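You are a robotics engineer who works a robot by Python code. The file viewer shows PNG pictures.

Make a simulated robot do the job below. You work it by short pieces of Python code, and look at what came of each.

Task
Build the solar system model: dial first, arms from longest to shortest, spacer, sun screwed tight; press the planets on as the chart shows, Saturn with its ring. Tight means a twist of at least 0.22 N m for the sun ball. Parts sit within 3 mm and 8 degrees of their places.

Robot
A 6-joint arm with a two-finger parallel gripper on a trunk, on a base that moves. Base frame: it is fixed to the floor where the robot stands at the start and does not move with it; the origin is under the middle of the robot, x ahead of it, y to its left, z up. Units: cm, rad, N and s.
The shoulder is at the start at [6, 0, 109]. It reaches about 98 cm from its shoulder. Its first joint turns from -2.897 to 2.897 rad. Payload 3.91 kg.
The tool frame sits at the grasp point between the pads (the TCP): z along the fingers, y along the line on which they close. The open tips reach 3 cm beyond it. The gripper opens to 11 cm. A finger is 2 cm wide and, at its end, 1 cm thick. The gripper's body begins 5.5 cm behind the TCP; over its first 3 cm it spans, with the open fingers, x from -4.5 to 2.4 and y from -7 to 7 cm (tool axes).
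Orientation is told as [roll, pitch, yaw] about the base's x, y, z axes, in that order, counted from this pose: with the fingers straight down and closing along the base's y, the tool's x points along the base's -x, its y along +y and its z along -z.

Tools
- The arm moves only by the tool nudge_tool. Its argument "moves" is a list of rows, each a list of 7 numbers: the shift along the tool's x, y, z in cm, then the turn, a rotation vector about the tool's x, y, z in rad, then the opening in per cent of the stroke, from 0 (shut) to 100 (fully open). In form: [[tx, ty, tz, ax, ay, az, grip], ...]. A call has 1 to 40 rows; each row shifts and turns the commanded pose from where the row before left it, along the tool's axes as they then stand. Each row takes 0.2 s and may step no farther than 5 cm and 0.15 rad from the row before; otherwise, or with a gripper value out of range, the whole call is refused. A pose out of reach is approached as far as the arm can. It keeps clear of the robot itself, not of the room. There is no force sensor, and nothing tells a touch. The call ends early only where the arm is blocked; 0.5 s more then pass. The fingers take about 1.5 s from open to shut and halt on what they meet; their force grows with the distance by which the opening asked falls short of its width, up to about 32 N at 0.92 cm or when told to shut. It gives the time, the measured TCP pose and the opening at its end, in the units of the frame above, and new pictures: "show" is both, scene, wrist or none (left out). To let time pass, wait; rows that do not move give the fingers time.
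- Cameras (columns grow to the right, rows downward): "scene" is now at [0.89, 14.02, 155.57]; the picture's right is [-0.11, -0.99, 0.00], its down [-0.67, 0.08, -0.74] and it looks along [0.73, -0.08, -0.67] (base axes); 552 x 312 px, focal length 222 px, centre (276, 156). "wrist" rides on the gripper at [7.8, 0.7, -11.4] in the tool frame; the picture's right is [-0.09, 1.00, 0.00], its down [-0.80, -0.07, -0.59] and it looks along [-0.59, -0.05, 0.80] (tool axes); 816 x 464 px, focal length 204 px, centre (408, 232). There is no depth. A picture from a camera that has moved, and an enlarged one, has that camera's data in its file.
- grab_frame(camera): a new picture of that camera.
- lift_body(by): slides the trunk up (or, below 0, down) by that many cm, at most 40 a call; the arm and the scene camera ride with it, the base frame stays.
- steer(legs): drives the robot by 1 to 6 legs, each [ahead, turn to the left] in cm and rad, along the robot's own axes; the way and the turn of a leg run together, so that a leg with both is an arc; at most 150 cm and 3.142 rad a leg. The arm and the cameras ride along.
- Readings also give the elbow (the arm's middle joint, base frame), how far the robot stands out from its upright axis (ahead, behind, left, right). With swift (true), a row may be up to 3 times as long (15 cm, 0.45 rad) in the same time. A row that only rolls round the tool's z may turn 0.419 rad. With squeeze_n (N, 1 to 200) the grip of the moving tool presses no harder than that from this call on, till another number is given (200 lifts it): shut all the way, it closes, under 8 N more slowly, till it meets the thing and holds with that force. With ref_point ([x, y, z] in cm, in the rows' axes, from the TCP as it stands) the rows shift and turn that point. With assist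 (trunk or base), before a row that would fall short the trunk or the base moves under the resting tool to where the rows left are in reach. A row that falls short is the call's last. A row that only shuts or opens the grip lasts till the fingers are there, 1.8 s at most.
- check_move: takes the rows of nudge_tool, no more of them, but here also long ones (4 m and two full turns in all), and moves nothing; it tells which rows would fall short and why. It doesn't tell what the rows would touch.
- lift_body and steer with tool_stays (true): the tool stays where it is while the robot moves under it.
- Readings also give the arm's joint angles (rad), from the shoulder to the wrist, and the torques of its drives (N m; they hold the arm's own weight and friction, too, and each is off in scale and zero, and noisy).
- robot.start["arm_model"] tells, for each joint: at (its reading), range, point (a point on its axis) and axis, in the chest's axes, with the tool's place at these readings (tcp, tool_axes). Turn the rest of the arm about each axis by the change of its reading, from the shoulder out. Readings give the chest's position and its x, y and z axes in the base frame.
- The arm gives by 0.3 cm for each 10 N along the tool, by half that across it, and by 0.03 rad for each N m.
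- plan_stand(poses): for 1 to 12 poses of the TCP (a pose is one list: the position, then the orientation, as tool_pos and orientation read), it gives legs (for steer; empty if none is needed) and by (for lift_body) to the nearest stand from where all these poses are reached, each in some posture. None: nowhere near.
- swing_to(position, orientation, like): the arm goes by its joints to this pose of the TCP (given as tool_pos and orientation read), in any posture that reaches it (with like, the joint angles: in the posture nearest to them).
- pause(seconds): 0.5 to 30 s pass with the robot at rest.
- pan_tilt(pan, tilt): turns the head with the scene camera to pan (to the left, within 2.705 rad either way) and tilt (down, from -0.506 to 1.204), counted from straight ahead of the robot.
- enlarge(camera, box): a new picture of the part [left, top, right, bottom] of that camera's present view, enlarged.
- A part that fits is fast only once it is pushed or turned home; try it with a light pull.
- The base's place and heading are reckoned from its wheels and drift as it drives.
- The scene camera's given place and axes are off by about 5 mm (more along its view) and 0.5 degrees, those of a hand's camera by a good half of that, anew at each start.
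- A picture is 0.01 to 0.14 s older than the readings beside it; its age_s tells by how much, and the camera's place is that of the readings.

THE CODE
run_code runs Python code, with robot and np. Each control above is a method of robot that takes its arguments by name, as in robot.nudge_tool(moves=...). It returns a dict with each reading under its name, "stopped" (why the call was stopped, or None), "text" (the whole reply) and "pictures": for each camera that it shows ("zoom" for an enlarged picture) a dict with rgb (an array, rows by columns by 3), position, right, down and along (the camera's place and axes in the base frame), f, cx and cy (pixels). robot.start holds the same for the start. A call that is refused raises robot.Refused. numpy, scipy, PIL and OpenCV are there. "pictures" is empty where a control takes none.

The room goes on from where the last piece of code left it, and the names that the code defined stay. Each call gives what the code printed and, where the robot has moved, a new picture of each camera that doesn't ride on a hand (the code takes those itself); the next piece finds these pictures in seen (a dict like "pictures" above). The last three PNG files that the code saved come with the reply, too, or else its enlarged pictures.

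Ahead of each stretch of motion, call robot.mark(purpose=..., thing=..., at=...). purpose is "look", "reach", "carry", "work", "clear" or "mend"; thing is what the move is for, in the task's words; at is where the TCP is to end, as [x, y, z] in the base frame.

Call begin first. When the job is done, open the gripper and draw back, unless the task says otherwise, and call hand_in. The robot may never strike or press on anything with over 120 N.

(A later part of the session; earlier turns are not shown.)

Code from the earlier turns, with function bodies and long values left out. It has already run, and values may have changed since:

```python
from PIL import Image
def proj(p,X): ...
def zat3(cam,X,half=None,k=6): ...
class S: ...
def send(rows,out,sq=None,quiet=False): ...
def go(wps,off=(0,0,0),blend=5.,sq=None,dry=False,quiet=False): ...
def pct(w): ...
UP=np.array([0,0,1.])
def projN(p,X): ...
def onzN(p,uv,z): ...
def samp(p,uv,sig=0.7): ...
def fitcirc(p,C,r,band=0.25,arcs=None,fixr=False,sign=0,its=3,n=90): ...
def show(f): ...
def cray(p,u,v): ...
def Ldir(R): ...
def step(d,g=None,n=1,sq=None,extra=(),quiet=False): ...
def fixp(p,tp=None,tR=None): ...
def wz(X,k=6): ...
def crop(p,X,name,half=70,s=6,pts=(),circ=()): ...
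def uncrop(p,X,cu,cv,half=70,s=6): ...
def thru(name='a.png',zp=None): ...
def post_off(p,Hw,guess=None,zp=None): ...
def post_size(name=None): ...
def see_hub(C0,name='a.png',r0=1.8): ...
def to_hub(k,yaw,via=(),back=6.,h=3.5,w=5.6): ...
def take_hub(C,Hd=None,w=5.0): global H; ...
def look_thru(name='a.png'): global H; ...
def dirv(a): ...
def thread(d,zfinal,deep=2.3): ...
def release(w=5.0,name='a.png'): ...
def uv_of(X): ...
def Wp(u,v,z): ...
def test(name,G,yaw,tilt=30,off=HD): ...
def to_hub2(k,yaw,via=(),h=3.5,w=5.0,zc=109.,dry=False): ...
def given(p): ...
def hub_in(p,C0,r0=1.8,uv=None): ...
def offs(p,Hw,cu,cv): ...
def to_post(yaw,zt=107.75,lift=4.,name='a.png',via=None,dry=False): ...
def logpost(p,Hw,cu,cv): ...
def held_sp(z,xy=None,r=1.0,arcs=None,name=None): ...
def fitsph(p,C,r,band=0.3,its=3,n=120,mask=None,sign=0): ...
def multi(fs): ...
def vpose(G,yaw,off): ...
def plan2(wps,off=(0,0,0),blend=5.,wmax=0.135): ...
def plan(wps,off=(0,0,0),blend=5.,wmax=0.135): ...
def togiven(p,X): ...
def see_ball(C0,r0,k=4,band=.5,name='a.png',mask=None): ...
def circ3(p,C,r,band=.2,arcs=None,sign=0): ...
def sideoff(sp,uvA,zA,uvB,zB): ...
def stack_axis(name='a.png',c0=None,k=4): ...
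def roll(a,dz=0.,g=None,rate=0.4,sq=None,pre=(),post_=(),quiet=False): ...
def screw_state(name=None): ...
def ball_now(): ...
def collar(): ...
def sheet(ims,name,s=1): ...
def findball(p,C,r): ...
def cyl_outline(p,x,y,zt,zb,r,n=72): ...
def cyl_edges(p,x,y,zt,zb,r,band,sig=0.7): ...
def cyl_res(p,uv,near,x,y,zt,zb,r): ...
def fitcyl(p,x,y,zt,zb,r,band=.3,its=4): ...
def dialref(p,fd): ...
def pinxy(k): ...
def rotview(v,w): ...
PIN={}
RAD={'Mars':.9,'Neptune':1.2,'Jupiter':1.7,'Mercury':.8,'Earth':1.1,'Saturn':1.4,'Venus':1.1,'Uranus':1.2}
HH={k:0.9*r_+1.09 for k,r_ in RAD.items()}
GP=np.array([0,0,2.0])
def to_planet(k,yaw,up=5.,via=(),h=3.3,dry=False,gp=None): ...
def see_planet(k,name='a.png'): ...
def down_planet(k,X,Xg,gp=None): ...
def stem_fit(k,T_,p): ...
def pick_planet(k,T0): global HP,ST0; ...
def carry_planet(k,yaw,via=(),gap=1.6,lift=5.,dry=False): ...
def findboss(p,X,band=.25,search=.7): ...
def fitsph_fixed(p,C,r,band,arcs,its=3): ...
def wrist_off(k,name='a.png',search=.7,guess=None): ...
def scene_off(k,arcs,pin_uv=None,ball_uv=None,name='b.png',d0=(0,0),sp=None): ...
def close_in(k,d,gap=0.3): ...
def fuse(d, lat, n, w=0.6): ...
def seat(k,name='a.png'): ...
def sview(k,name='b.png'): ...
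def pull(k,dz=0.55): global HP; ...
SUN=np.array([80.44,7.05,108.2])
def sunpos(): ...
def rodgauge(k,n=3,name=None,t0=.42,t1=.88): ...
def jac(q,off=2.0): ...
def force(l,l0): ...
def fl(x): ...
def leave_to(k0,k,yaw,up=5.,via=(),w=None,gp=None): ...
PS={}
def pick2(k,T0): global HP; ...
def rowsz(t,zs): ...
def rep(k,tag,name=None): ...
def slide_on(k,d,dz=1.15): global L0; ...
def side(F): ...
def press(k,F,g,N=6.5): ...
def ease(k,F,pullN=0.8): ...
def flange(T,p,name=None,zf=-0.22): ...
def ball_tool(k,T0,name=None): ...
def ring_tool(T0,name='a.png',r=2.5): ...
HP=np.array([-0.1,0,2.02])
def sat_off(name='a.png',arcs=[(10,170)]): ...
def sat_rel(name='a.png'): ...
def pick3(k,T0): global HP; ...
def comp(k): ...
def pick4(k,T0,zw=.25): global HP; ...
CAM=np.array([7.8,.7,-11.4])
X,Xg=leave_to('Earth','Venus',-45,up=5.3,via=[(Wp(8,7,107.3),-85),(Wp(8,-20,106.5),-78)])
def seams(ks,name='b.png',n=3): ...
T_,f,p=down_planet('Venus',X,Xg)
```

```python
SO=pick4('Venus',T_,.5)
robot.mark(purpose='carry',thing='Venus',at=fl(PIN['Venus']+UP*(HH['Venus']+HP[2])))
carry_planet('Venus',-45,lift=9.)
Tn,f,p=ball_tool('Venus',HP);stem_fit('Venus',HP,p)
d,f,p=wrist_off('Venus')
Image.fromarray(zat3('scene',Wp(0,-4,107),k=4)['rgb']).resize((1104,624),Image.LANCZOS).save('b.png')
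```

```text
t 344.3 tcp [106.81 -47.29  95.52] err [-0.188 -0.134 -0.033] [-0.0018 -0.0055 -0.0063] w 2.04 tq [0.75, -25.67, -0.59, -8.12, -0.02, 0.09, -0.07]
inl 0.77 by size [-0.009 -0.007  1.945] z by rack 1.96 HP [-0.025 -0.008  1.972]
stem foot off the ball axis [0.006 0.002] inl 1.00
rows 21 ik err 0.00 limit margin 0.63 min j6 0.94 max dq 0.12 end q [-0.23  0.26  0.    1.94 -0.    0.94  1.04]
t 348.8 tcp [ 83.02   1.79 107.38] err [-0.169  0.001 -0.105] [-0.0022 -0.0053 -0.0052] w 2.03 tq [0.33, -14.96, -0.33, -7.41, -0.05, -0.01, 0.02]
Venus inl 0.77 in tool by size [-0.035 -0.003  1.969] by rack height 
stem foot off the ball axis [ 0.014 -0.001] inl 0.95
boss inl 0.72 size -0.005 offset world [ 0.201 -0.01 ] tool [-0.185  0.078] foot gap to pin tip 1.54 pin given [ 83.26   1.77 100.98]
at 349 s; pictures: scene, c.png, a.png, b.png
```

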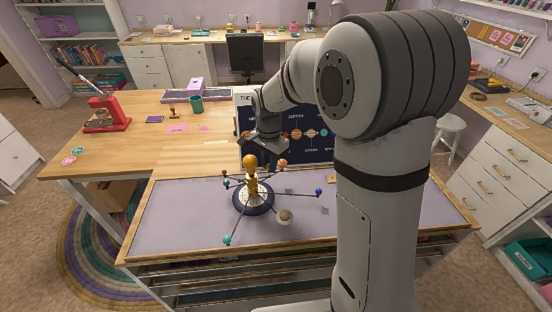

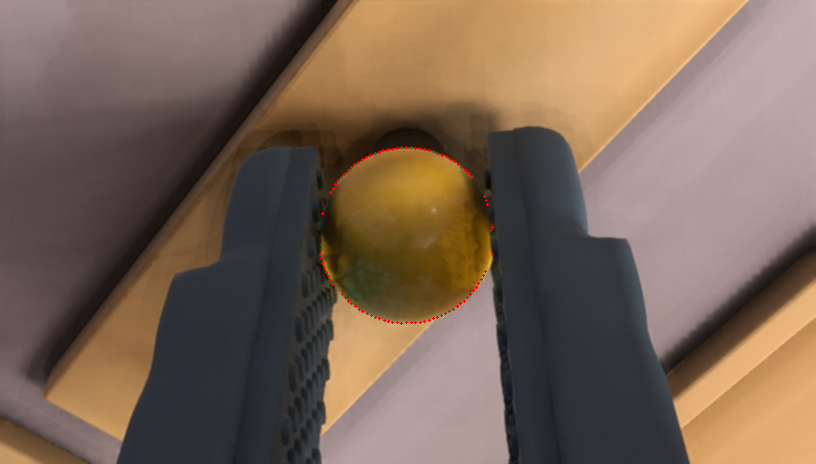

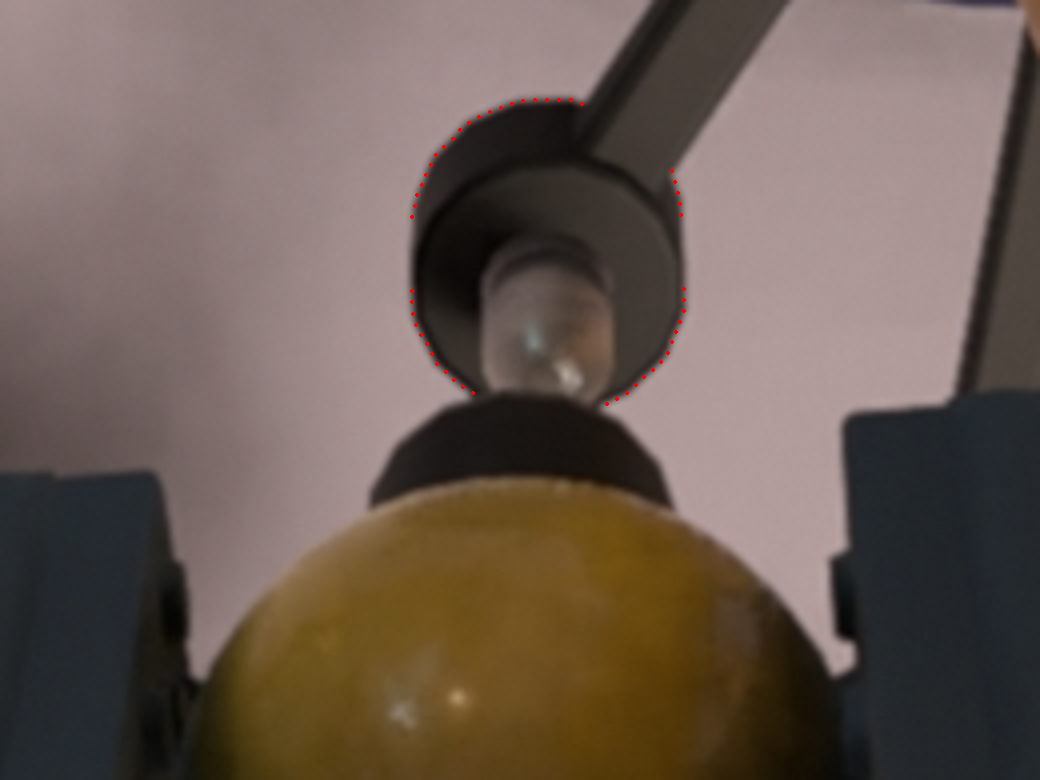

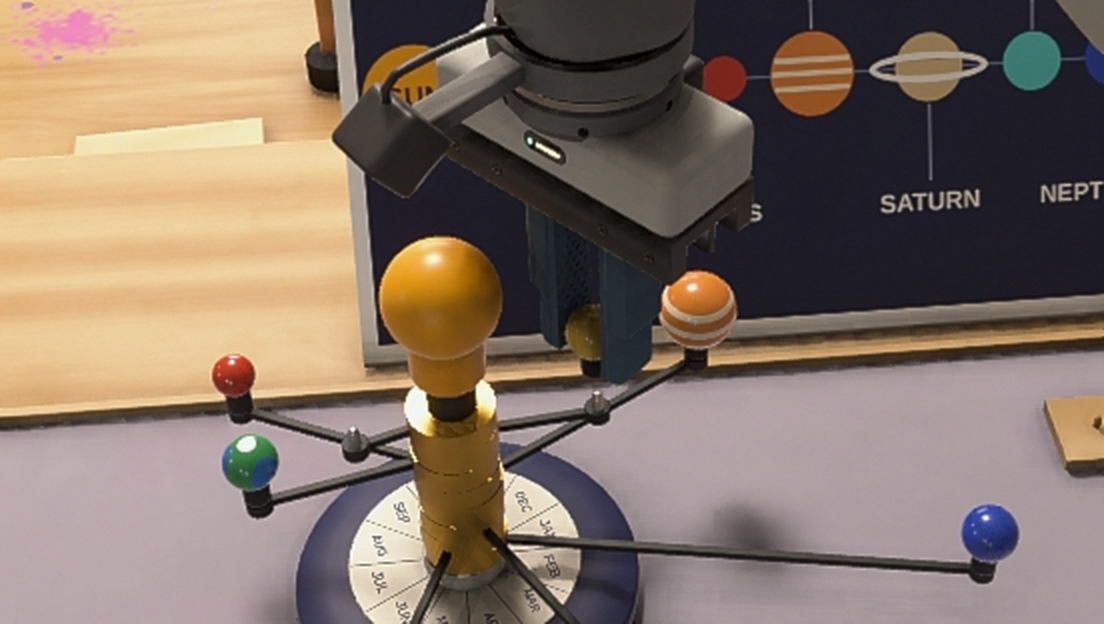

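```python
d,f,p=close_in('Venus',d,gap=0.35);sview('Venus')
```

```text
rows 5 ik err 0.00 limit margin 0.62 min j6 0.91 max dq 0.01 end q [-0.22  0.28  0.    1.95 -0.    0.91  1.04]
t 350.0 tcp [ 83.18   1.73 106.15] err [-0.16  -0.017 -0.092] [-0.0023 -0.0042 -0.0069] w 2.03 tq [0.55, -15.65, -0.34, -7.26, -0.01, -0.02, -0.08]
boss inl 0.54 size -0.003 offset world [ 0.004 -0.026] tool [-0.015 -0.021] foot gap to pin tip 0.29 pin given [ 83.21   1.69 100.98]
at 350 s; pictures: scene, a.png, b.png
```

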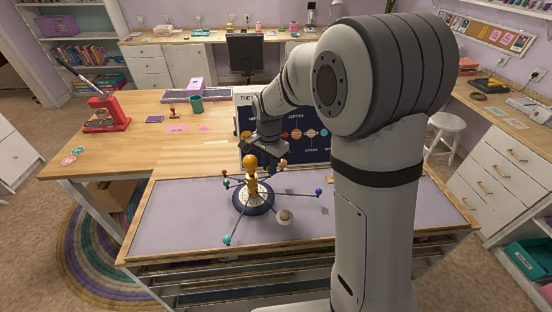

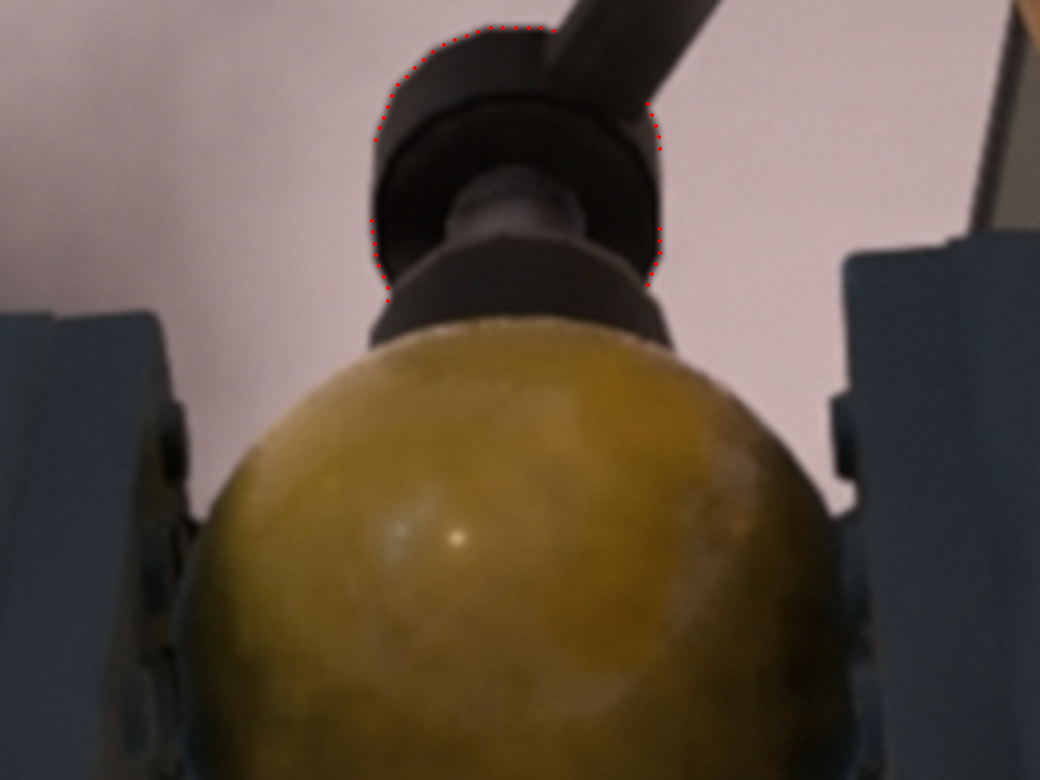

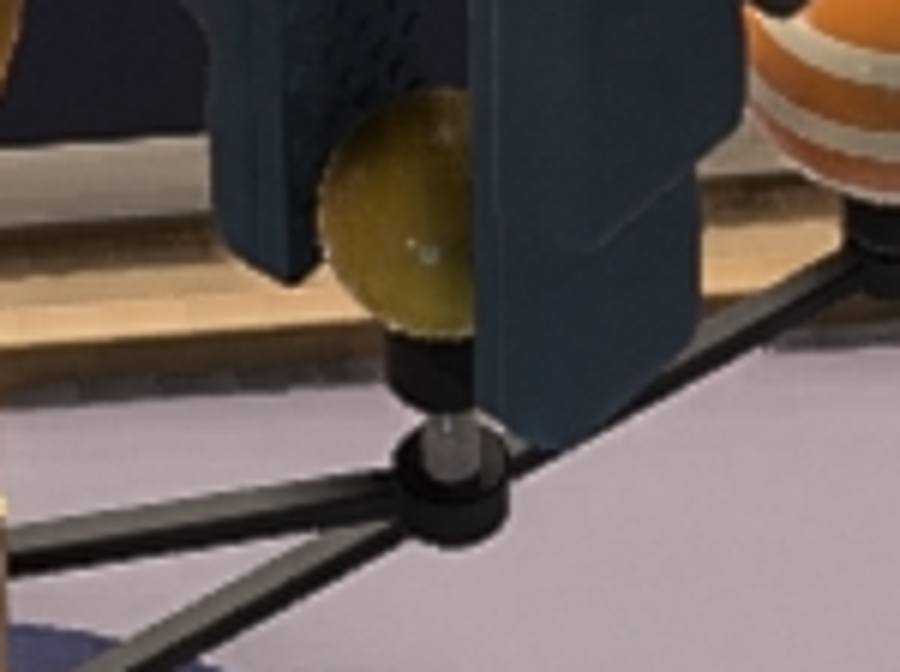

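```python
F,g=slide_on('Venus',0.5*(d-0.04*S.R[:2,0]),1.13)
assert F[2]<5.5 and g<0.35
F,g=press('Venus',F,min(g,0.15),7.5)
assert g<0.0 and F[2]>4
dz=0.031*(F[2]+1.0);rowsz(side(F),[.6*dz,.4*dz]);F,g=rep('Venus','eased','c.png')
```

```text
slid t 350.9 cmd z 105.11 read z 104.95 F [-1.8 -0.4  0.3] tq [0.2, -16.02, -0.31, -7.85, -0.07, -0.48, -0.03]
Venus inl 0.80 in tool by size [-0.035 -0.002  1.971] by rack height 
stem foot off the ball axis [ 0.079 -0.11 ] inl 0.53
SEAT gap foot-boss 0.10 side -0.04 boss inl 0.38 ball shift [-0.01  0.01  0.  ]
pressed t 351.5 cmd z 104.70 read z 104.95 F [-0.3 -0.7  6.9] tq [0.25, -12.8, -0.24, -5.21, 0.09, -0.16, -0.03]
Venus inl 0.80 in tool by size [-0.031 -0.003  1.965] by rack height 
stem foot off the ball axis [ 0.003 -0.006] inl 0.95
SEAT gap foot-boss -0.01 side -0.00 boss inl 0.36 ball shift [-0.01  0.    0.  ]
eased t 352.1 cmd z 104.94 read z 104.94 F [1.9 2.2 2.4] tq [0.8, -14.51, -0.61, -5.5, -0.39, 0.49, 0.04]
Venus inl 0.82 in tool by size [-0.041 -0.001  1.979] by rack height 
stem foot off the ball axis [ 0.004 -0.007] inl 0.93
SEAT gap foot-boss -0.01 side -0.01 boss inl 0.36 ball shift [-0.01  0.01  0.  ]
at 352 s; pictures: scene, a.png, b.png, c.png
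```

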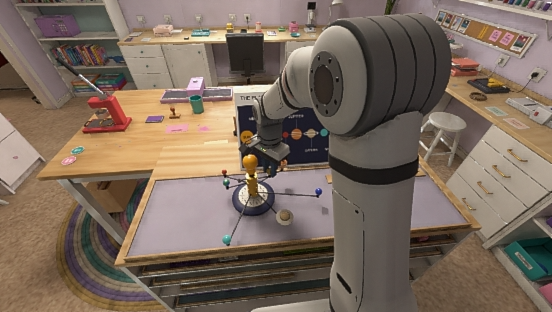

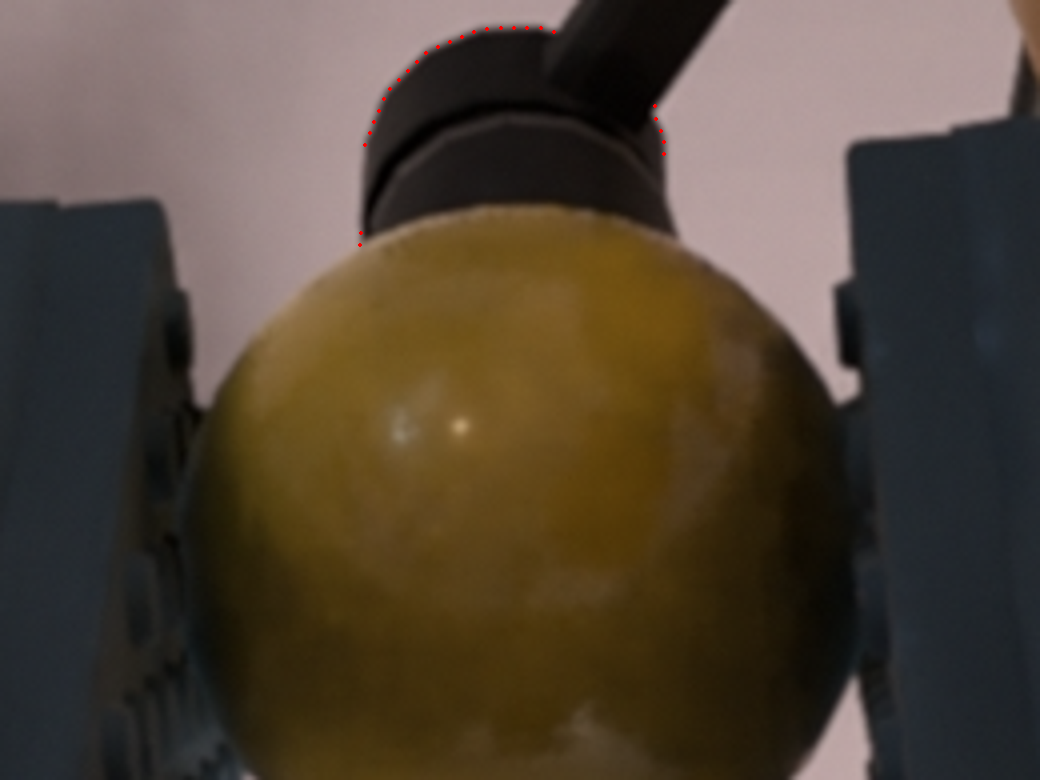

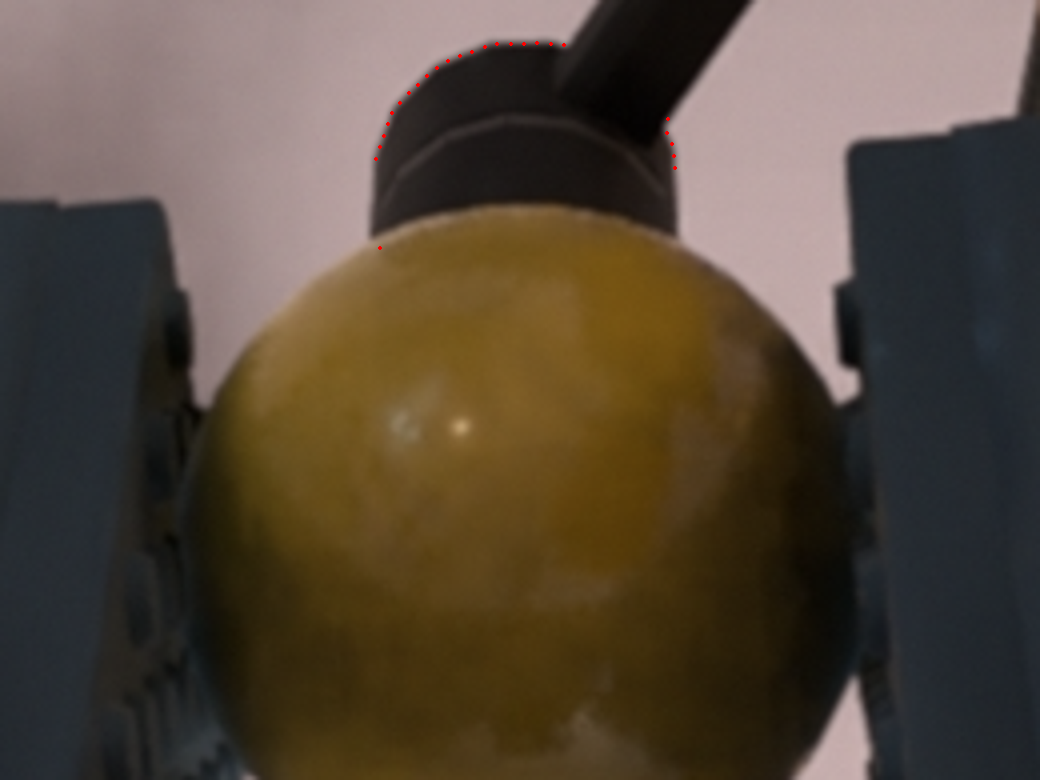

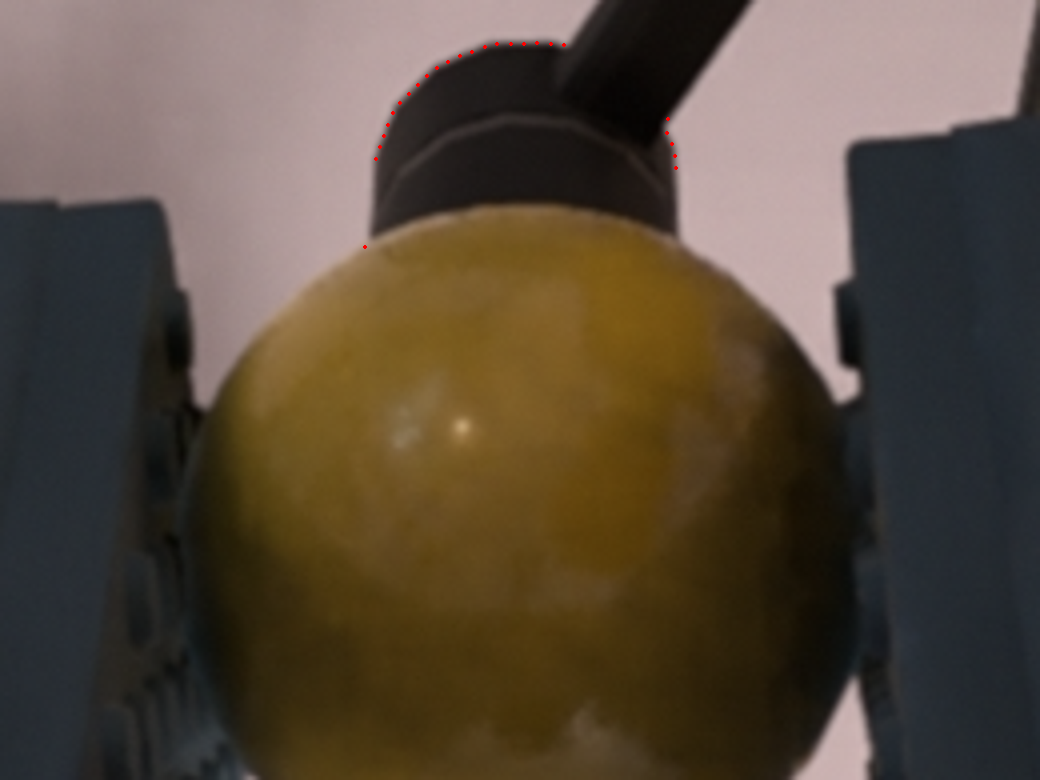

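```python
rowsz(side(F),[.14]);F,g=rep('Venus','pulled','a.png')
if F[2]>-1.2 and g<0.03:
    rowsz(side(F),[float(np.clip((F[2]+2.2)*.03,.05,.12))]);F,g=rep('Venus','pulled','a.png')
```

```text
pulled t 352.6 cmd z 105.08 read z 104.96 F [ 2.6  2.4 -3.5] tq [1.01, -17.0, -0.42, -7.01, -0.37, 0.68, 0.0]
Venus inl 0.82 in tool by size [-0.04   0.     1.977] by rack height 
stem foot off the ball axis [ 0.005 -0.007] inl 0.95
SEAT gap foot-boss -0.01 side -0.01 boss inl 0.36 ball shift [-0.01  0.01  0.  ]
at 353 s; pictures: scene, a.png
```

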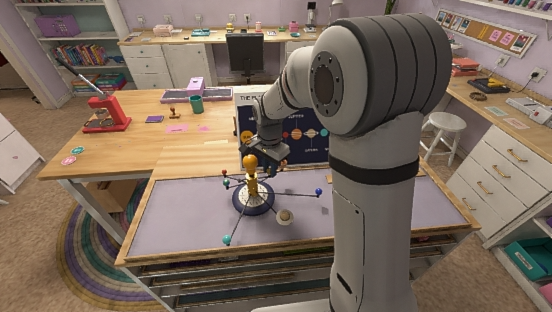

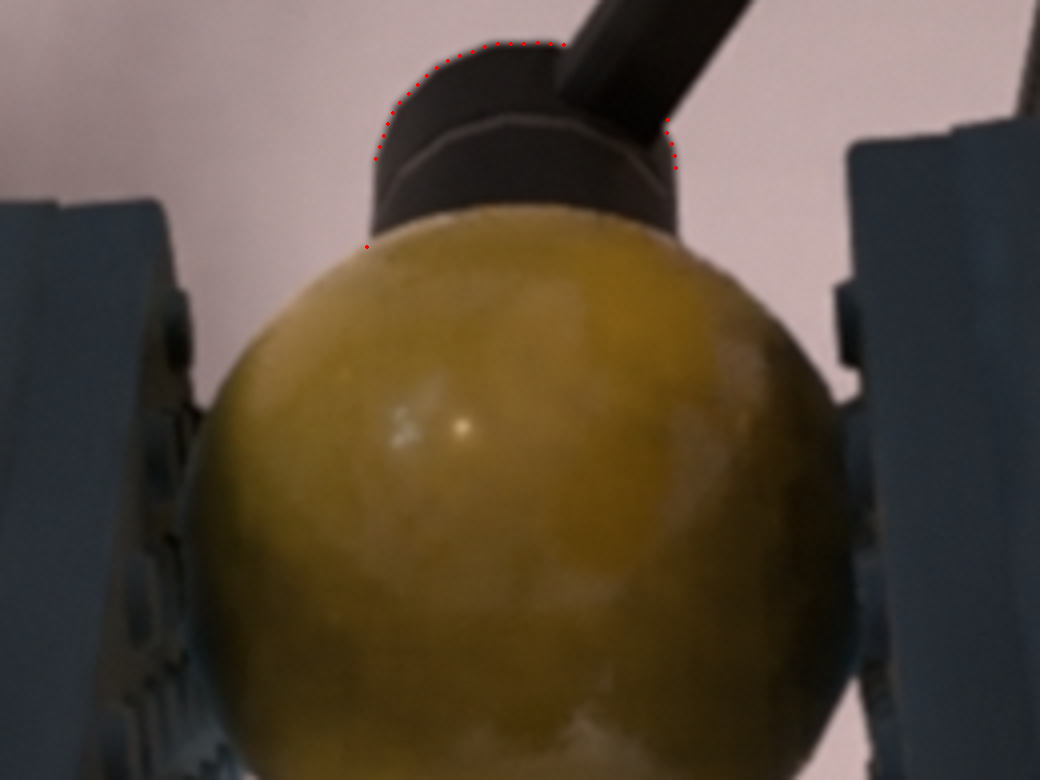

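```python
def let_go(k,F,w=None):
    dz=comp(k)*(2.5-F[2]);t=np.r_[side(F),-max(dz,0)]
    robot.mark(purpose='clear',thing=k,at=fl(S.p+t))
    send([[*map(float,S.R.T@t),0,0,0,0.],[0,0,0,0,0,0,0.],[0,0,0,0,0,0,pct(w if w else 2*RAD[k]+1.2)]],[(S.p+t,S.R)])
let_go('Venus',F);seat('Venus','c.png')
JU=np.array([90.30,-0.93,97.74+2.62+0.05]);pg,Rg=vpose(JU,-45,GP)
robot.mark(purpose='mend',thing='Jupiter',at=fl(pg))
go([(S.p+3.3*UP,S.R,S.g,2.,1.2),(np.r_[pg[:2],S.p[2]+2.5],Rg,pct(4.6),3.,2.),(pg+2*UP,Rg,pct(4.6),2.,1.),(pg,Rg,pct(4.6),1.)],GP)
T_,f,p=ball_tool('Jupiter',GP,'a.png');seams(['Venus'])
```

```text
t 353.6 tcp [ 83.15   1.76 104.81] err [-0.214 -0.011 -0.111] [-0.0017  0.0003 -0.0052] w 3.43 tq [0.44, -15.16, -0.38, -7.56, 0.09, 0.12, -0.08]
Venus inl 0.97 in tool by size [-0.136  0.052  1.878] by rack height 
stem foot off the ball axis [0.012 0.003] inl 0.93
SEAT gap foot-boss 0.01 side 0.00 boss inl 0.35 ball shift [-0.17  0.05  0.  ]
rows 9 ik err 0.00 limit margin 0.61 min j6 0.87 max dq 0.05 end q [-0.1   0.43  0.    1.84 -0.    0.87  0.92]
t 355.7 tcp [ 90.34  -0.92 102.18] err [ 0.042  0.014 -0.23 ] [-0.0009 -0.0006 -0.0057] w 4.65 tq [0.18, -18.79, -0.32, -7.34, -0.05, -0.04, 0.01]
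Jupiter inl 0.78 in tool by size [-0.147  0.195  1.976] by rack height 
Venus light line at 0.04, darkest at 0.20, dark/base 0.96 boss [ 82.84   1.74 101.02] inl 0.51
at 356 s; pictures: scene, c.png, a.png, b.png
```

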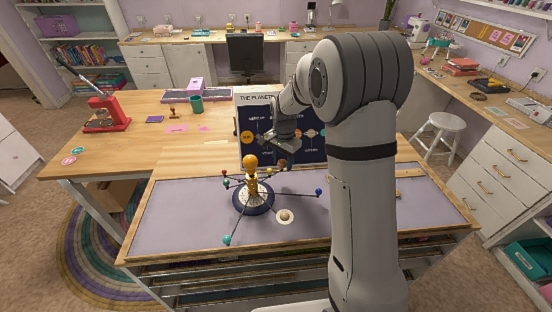

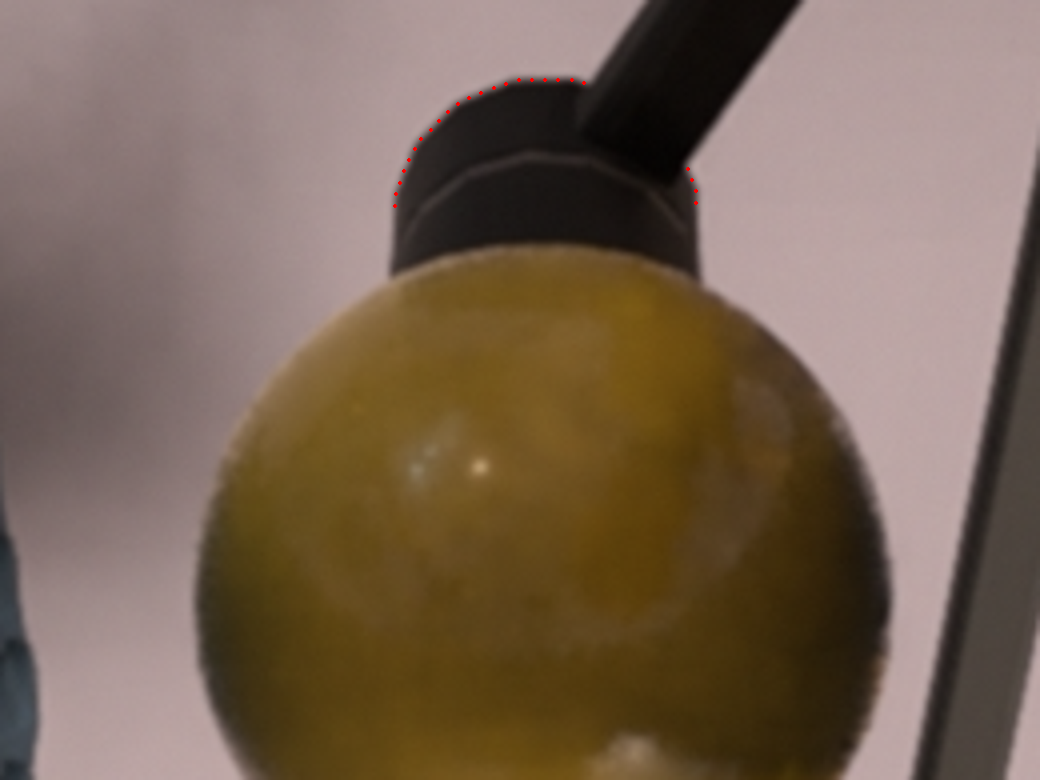

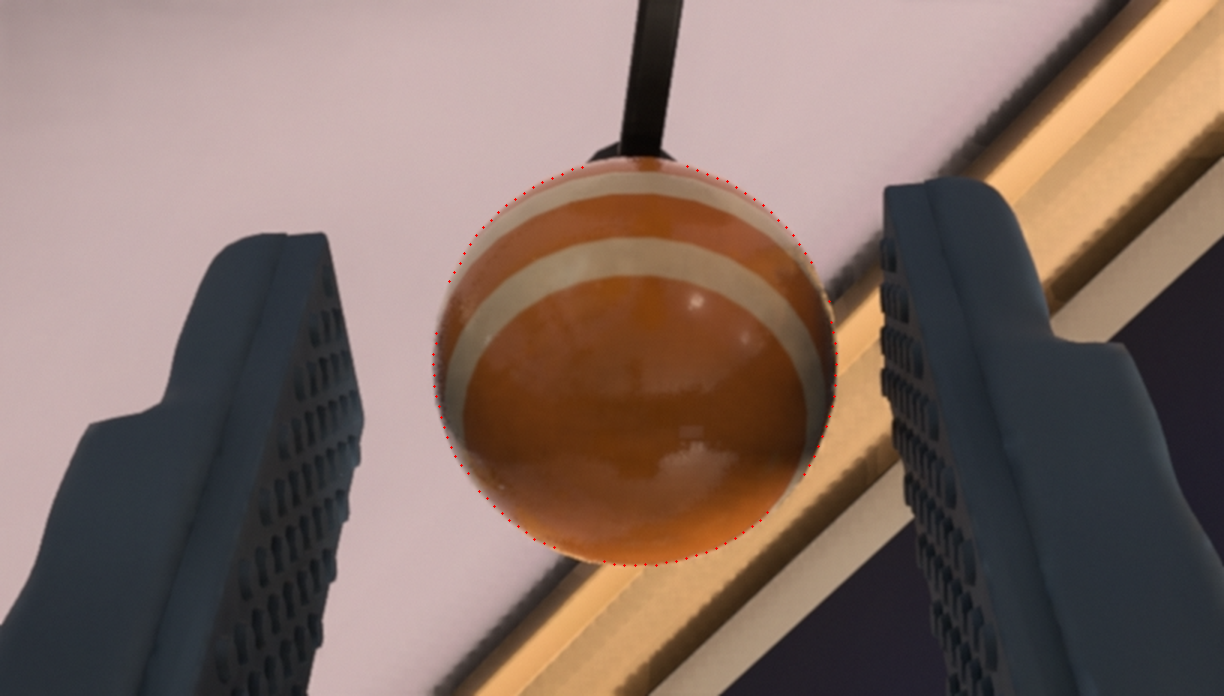

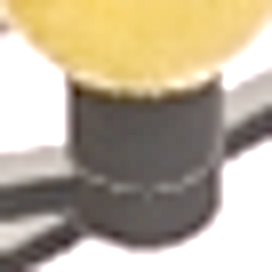

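```python
L0=S.log[-1];dy=0.16
r=send([[0,dy,0,0,0,0,0.],[0,0,0,0,0,0,0.]],[(S.p+S.R@[0,dy,0],S.R)],sq=20)
HP,f,p=ball_tool('Jupiter',T_-[0,T_[1],0]);F,g=rep('Jupiter','gripped','a.png');g0=g
dz=0.15+0.035*(8-F[2]);rowsz(side(F),[-.6*dz,-.4*dz]);F,g=rep('Jupiter','pressed','b.png');sview('Jupiter','c.png')
```

```text
t 356.6 tcp [ 90.21  -0.82 102.3 ] err [-0.156 -0.038 -0.114] [-0.003  -0.0004 -0.0049] w 3.24 tq [0.81, -17.97, -0.52, -6.67, 0.06, 0.04, -0.07]
Jupiter inl 0.71 in tool by size [-0.103 -0.003  2.   ] by rack height 
gripped t 356.6 cmd z 102.41 read z 102.30 F [ 0.4 -0.   1.6] tq [0.81, -17.97, -0.52, -6.67, 0.06, 0.04, -0.07]
Jupiter inl 0.72 in tool by size [-0.1   -0.003  1.995] by rack height 
stem foot off the ball axis [ 0.166 -0.251] inl 0.76
SEAT gap foot-boss 0.10 side 0.01 boss inl 0.26 ball shift [-0.  0.  0.]
pressed t 357.1 cmd z 102.04 read z 102.19 F [-0.8 -0.1  8.2] tq [-0.17, -14.07, -0.42, -5.36, -0.11, -0.14, -0.03]
Jupiter inl 0.73 in tool by size [-0.103 -0.002  1.998] by rack height 
stem foot off the ball axis [ 0.167 -0.238] inl 0.80
SEAT gap foot-boss -0.02 side 0.00 boss inl 0.24 ball shift [-0.  0.  0.]
at 357 s; pictures: scene, a.png, b.png, c.png
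```

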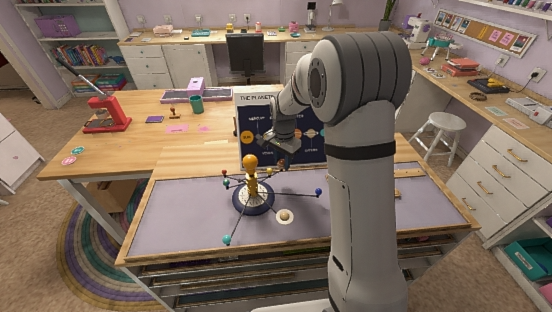

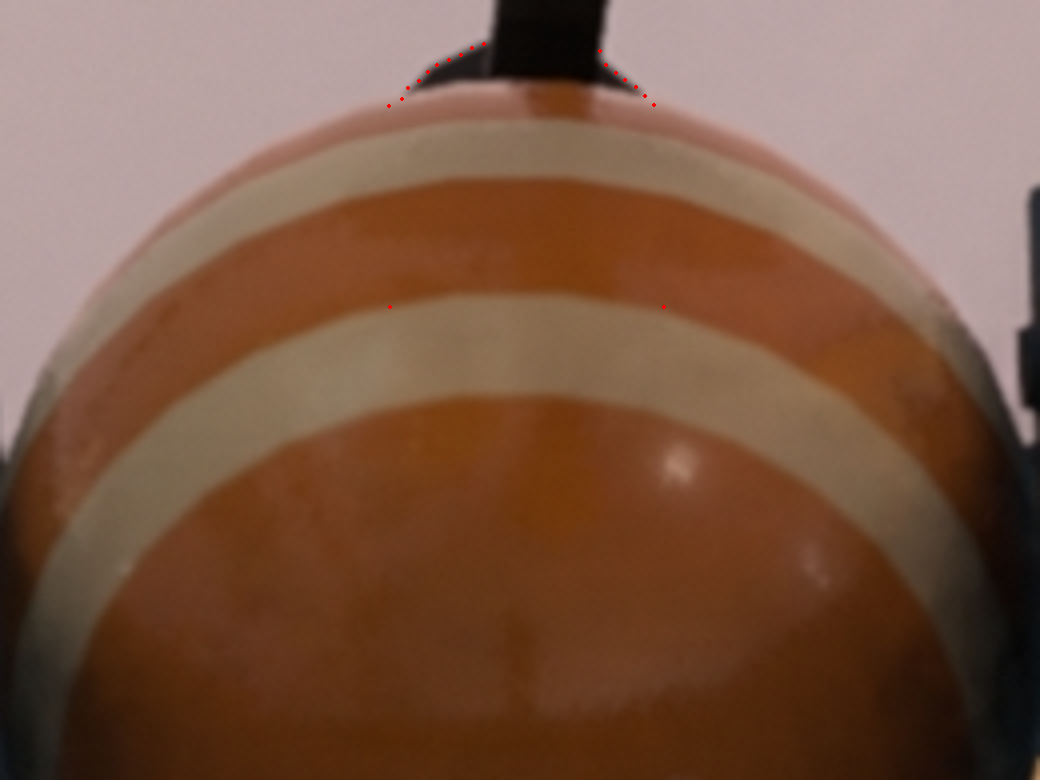

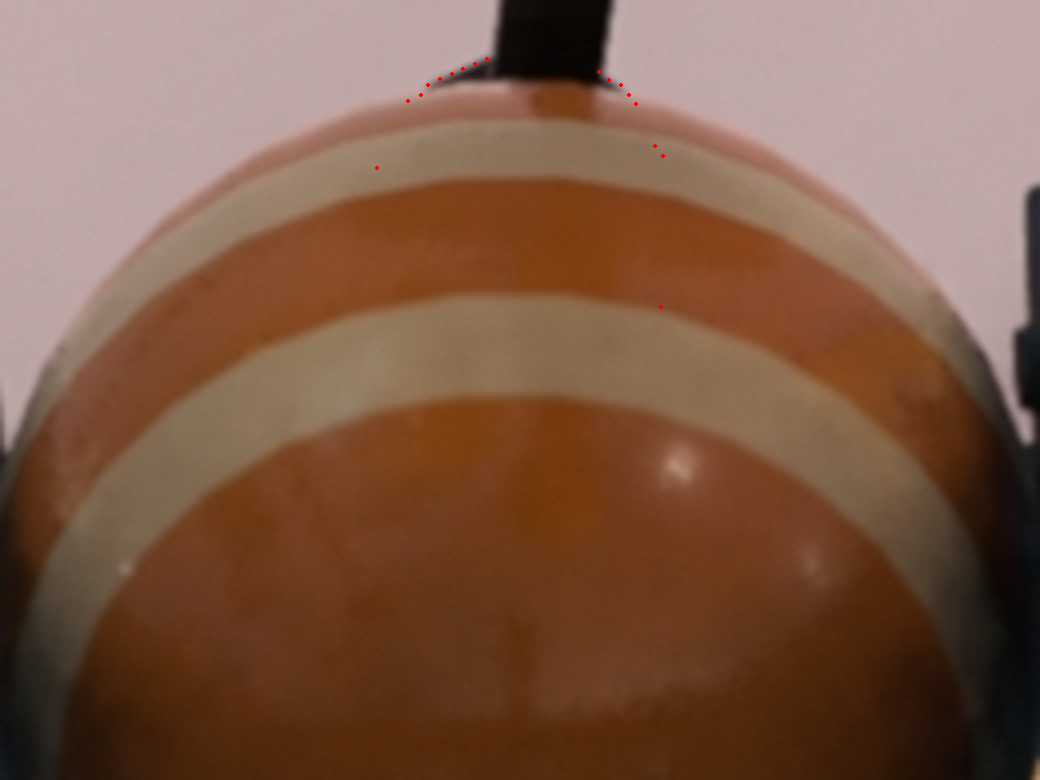

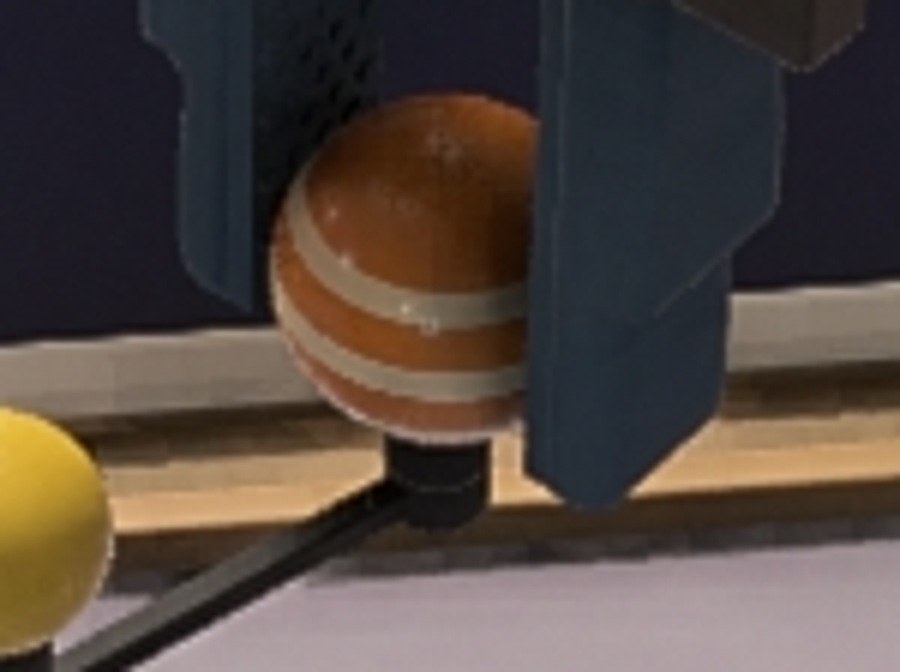

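```python
rowsz(side(F),[.2,.14]);F,g=rep('Jupiter','eased','a.png')
for i in range(2):
    if F[2]>-1.5 and g<0.03:
        rowsz(side(F),[float(np.clip((F[2]+2.2)*.03,.05,.12))]);F,g=rep('Jupiter','pulled','a.png')
seams(['Jupiter'])
```

```text
eased t 357.6 cmd z 102.38 read z 102.20 F [ 2.8 -0.2 -0.1] tq [-0.23, -18.32, -0.66, -6.27, 0.0, 0.62, 0.03]
Jupiter inl 0.74 in tool by size [-0.104 -0.001  2.   ] by rack height 
stem foot off the ball axis [ 0.167 -0.243] inl 0.80
SEAT gap foot-boss -0.02 side 0.02 boss inl 0.21 ball shift [-0.  0.  0.]
pulled t 358.0 cmd z 102.44 read z 102.20 F [ 3.3  2.2 -1.2] tq [1.63, -19.33, -0.62, -6.1, -0.28, 0.71, -0.05]
Jupiter inl 0.74 in tool by size [-0.102  0.     1.999] by rack height 
stem foot off the ball axis [ 0.167 -0.236] inl 0.76
SEAT gap foot-boss -0.02 side 0.01 boss inl 0.18 ball shift [-0.  0.  0.]
pulled t 358.7 cmd z 102.49 read z 102.49 F [ 0.3 -0.4 -0.7] tq [0.44, -18.59, -0.49, -7.61, 0.11, 0.09, -0.1]
Jupiter inl 0.72 in tool by size [-0.1   -0.002  1.996] by rack height 
stem foot off the ball axis [ 0.167 -0.255] inl 0.64
SEAT gap foot-boss 0.13 side 0.00 boss inl 0.26 ball shift [0. 0. 0.]
Jupiter light line at 0.20, darkest at 0.04, dark/base 0.25 boss [89.97 -0.83 97.74] inl 0.51
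at 359 s; pictures: scene, a.png, b.png
```

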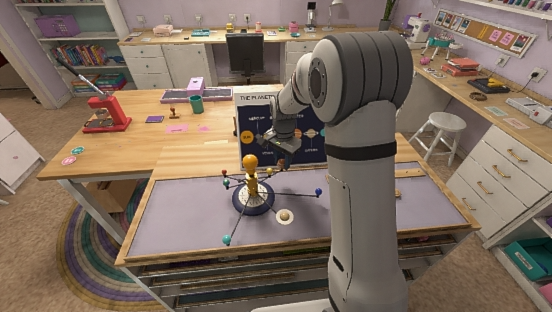

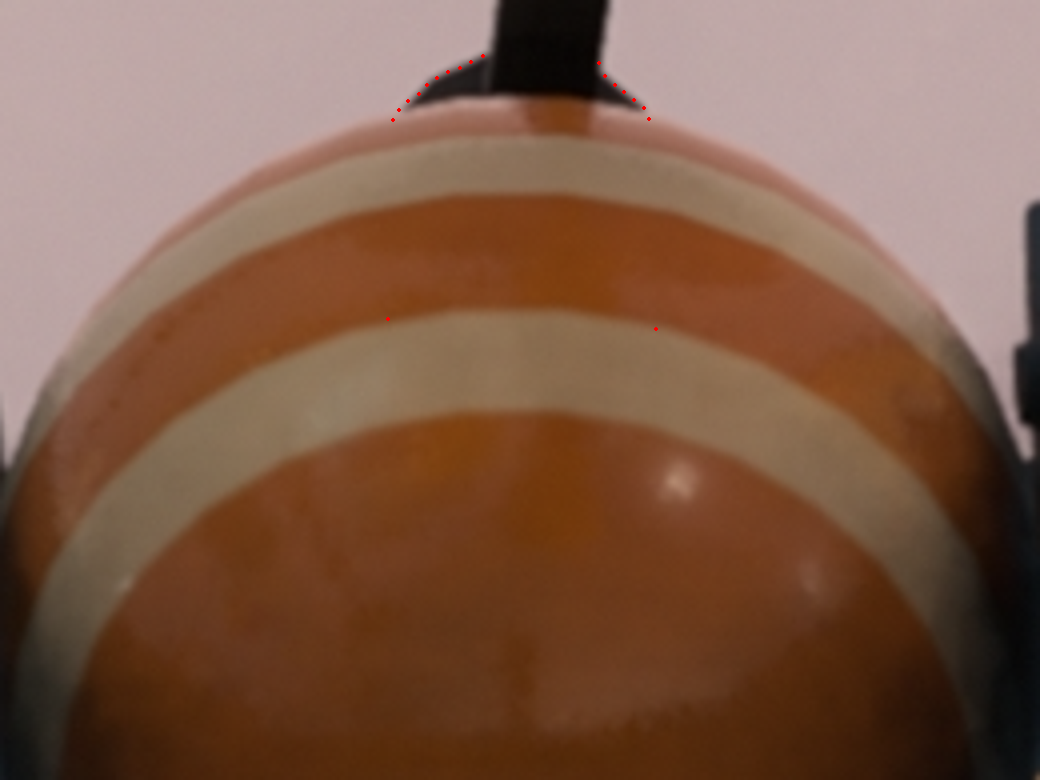

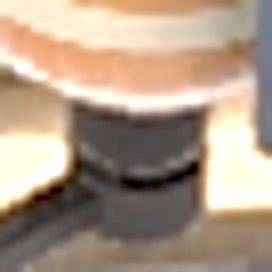

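```python
robot.mark(purpose='mend',thing='Jupiter',at=fl(S.p-UP*.3))
rowsz(np.zeros(2),[.4,.8,.5,0,-.35,-.3]);print(S.p,S.mp)
d,f,p=wrist_off('Jupiter',search=0);sview('Jupiter')
```

```text
[ 90.41679401  -0.74519635 103.53894717] [ 90.26782088  -0.83331293 103.30598132]
boss inl 0.38 size -0.000 offset world [-0.044  0.061] tool [0.066 0.036] foot gap to pin tip 0.22 pin given [90.31 -0.81 97.65]
at 360 s; pictures: scene, a.png, b.png
```

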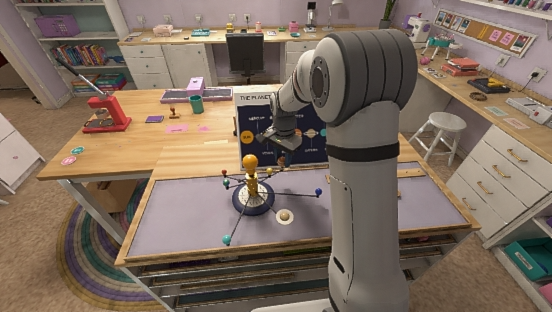

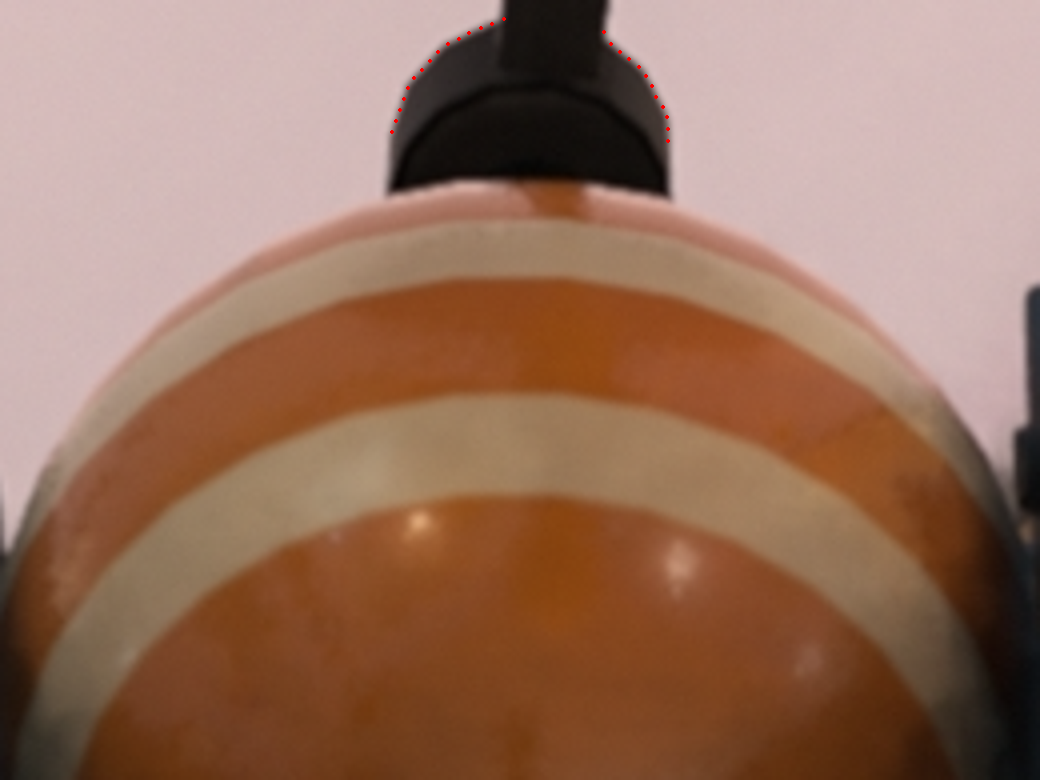

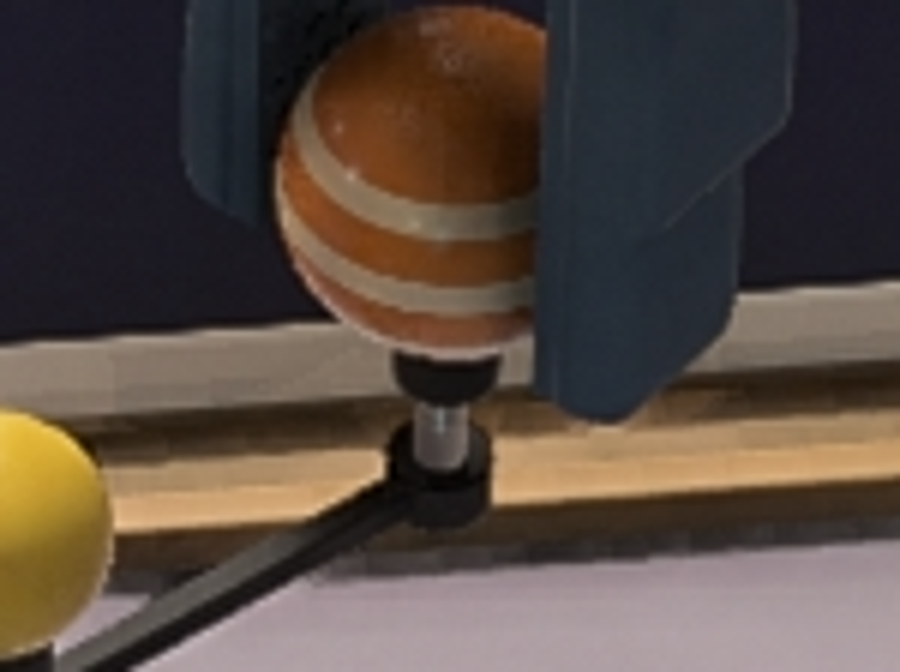

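```python
L0=S.log[-1]
rowsz(0.6*d,[-.25,-.45,-.38,-.27,-.15]);F,g=rep('Jupiter','pressed','a.png')
assert g<0.03
dz=0.033*(F[2]+1.0);rowsz(side(F),[.6*dz,.4*dz]);F,g=rep('Jupiter','eased','c.png');seams(['Jupiter'])
```

```text
pressed t 361.4 cmd z 102.04 read z 102.05 F [-0.9 -0.3  8.2] tq [0.36, -14.77, -0.35, -5.05, 0.04, -0.29, -0.03]
Jupiter inl 0.74 in tool by size [-0.103 -0.002  2.   ] by rack height 
stem foot off the ball axis [ 0.165 -0.234] inl 0.76
SEAT gap foot-boss -0.01 side 0.03 boss inl 0.31 ball shift [-0.  0.  0.]
eased t 362.1 cmd z 102.34 read z 102.06 F [0.  2.5 1.1] tq [1.75, -18.29, -0.28, -6.64, -0.41, -0.01, -0.03]
Jupiter inl 0.74 in tool by size [-0.103 -0.002  2.   ] by rack height 
stem foot off the ball axis [ 0.167 -0.243] inl 0.80
SEAT gap foot-boss -0.02 side 0.01 boss inl 0.21 ball shift [-0.  0.  0.]
Jupiter light line at -0.04, darkest at 0.38, dark/base 0.84 boss [89.99 -0.82 97.74] inl 0.39
at 362 s; pictures: scene, a.png, c.png, b.png
```

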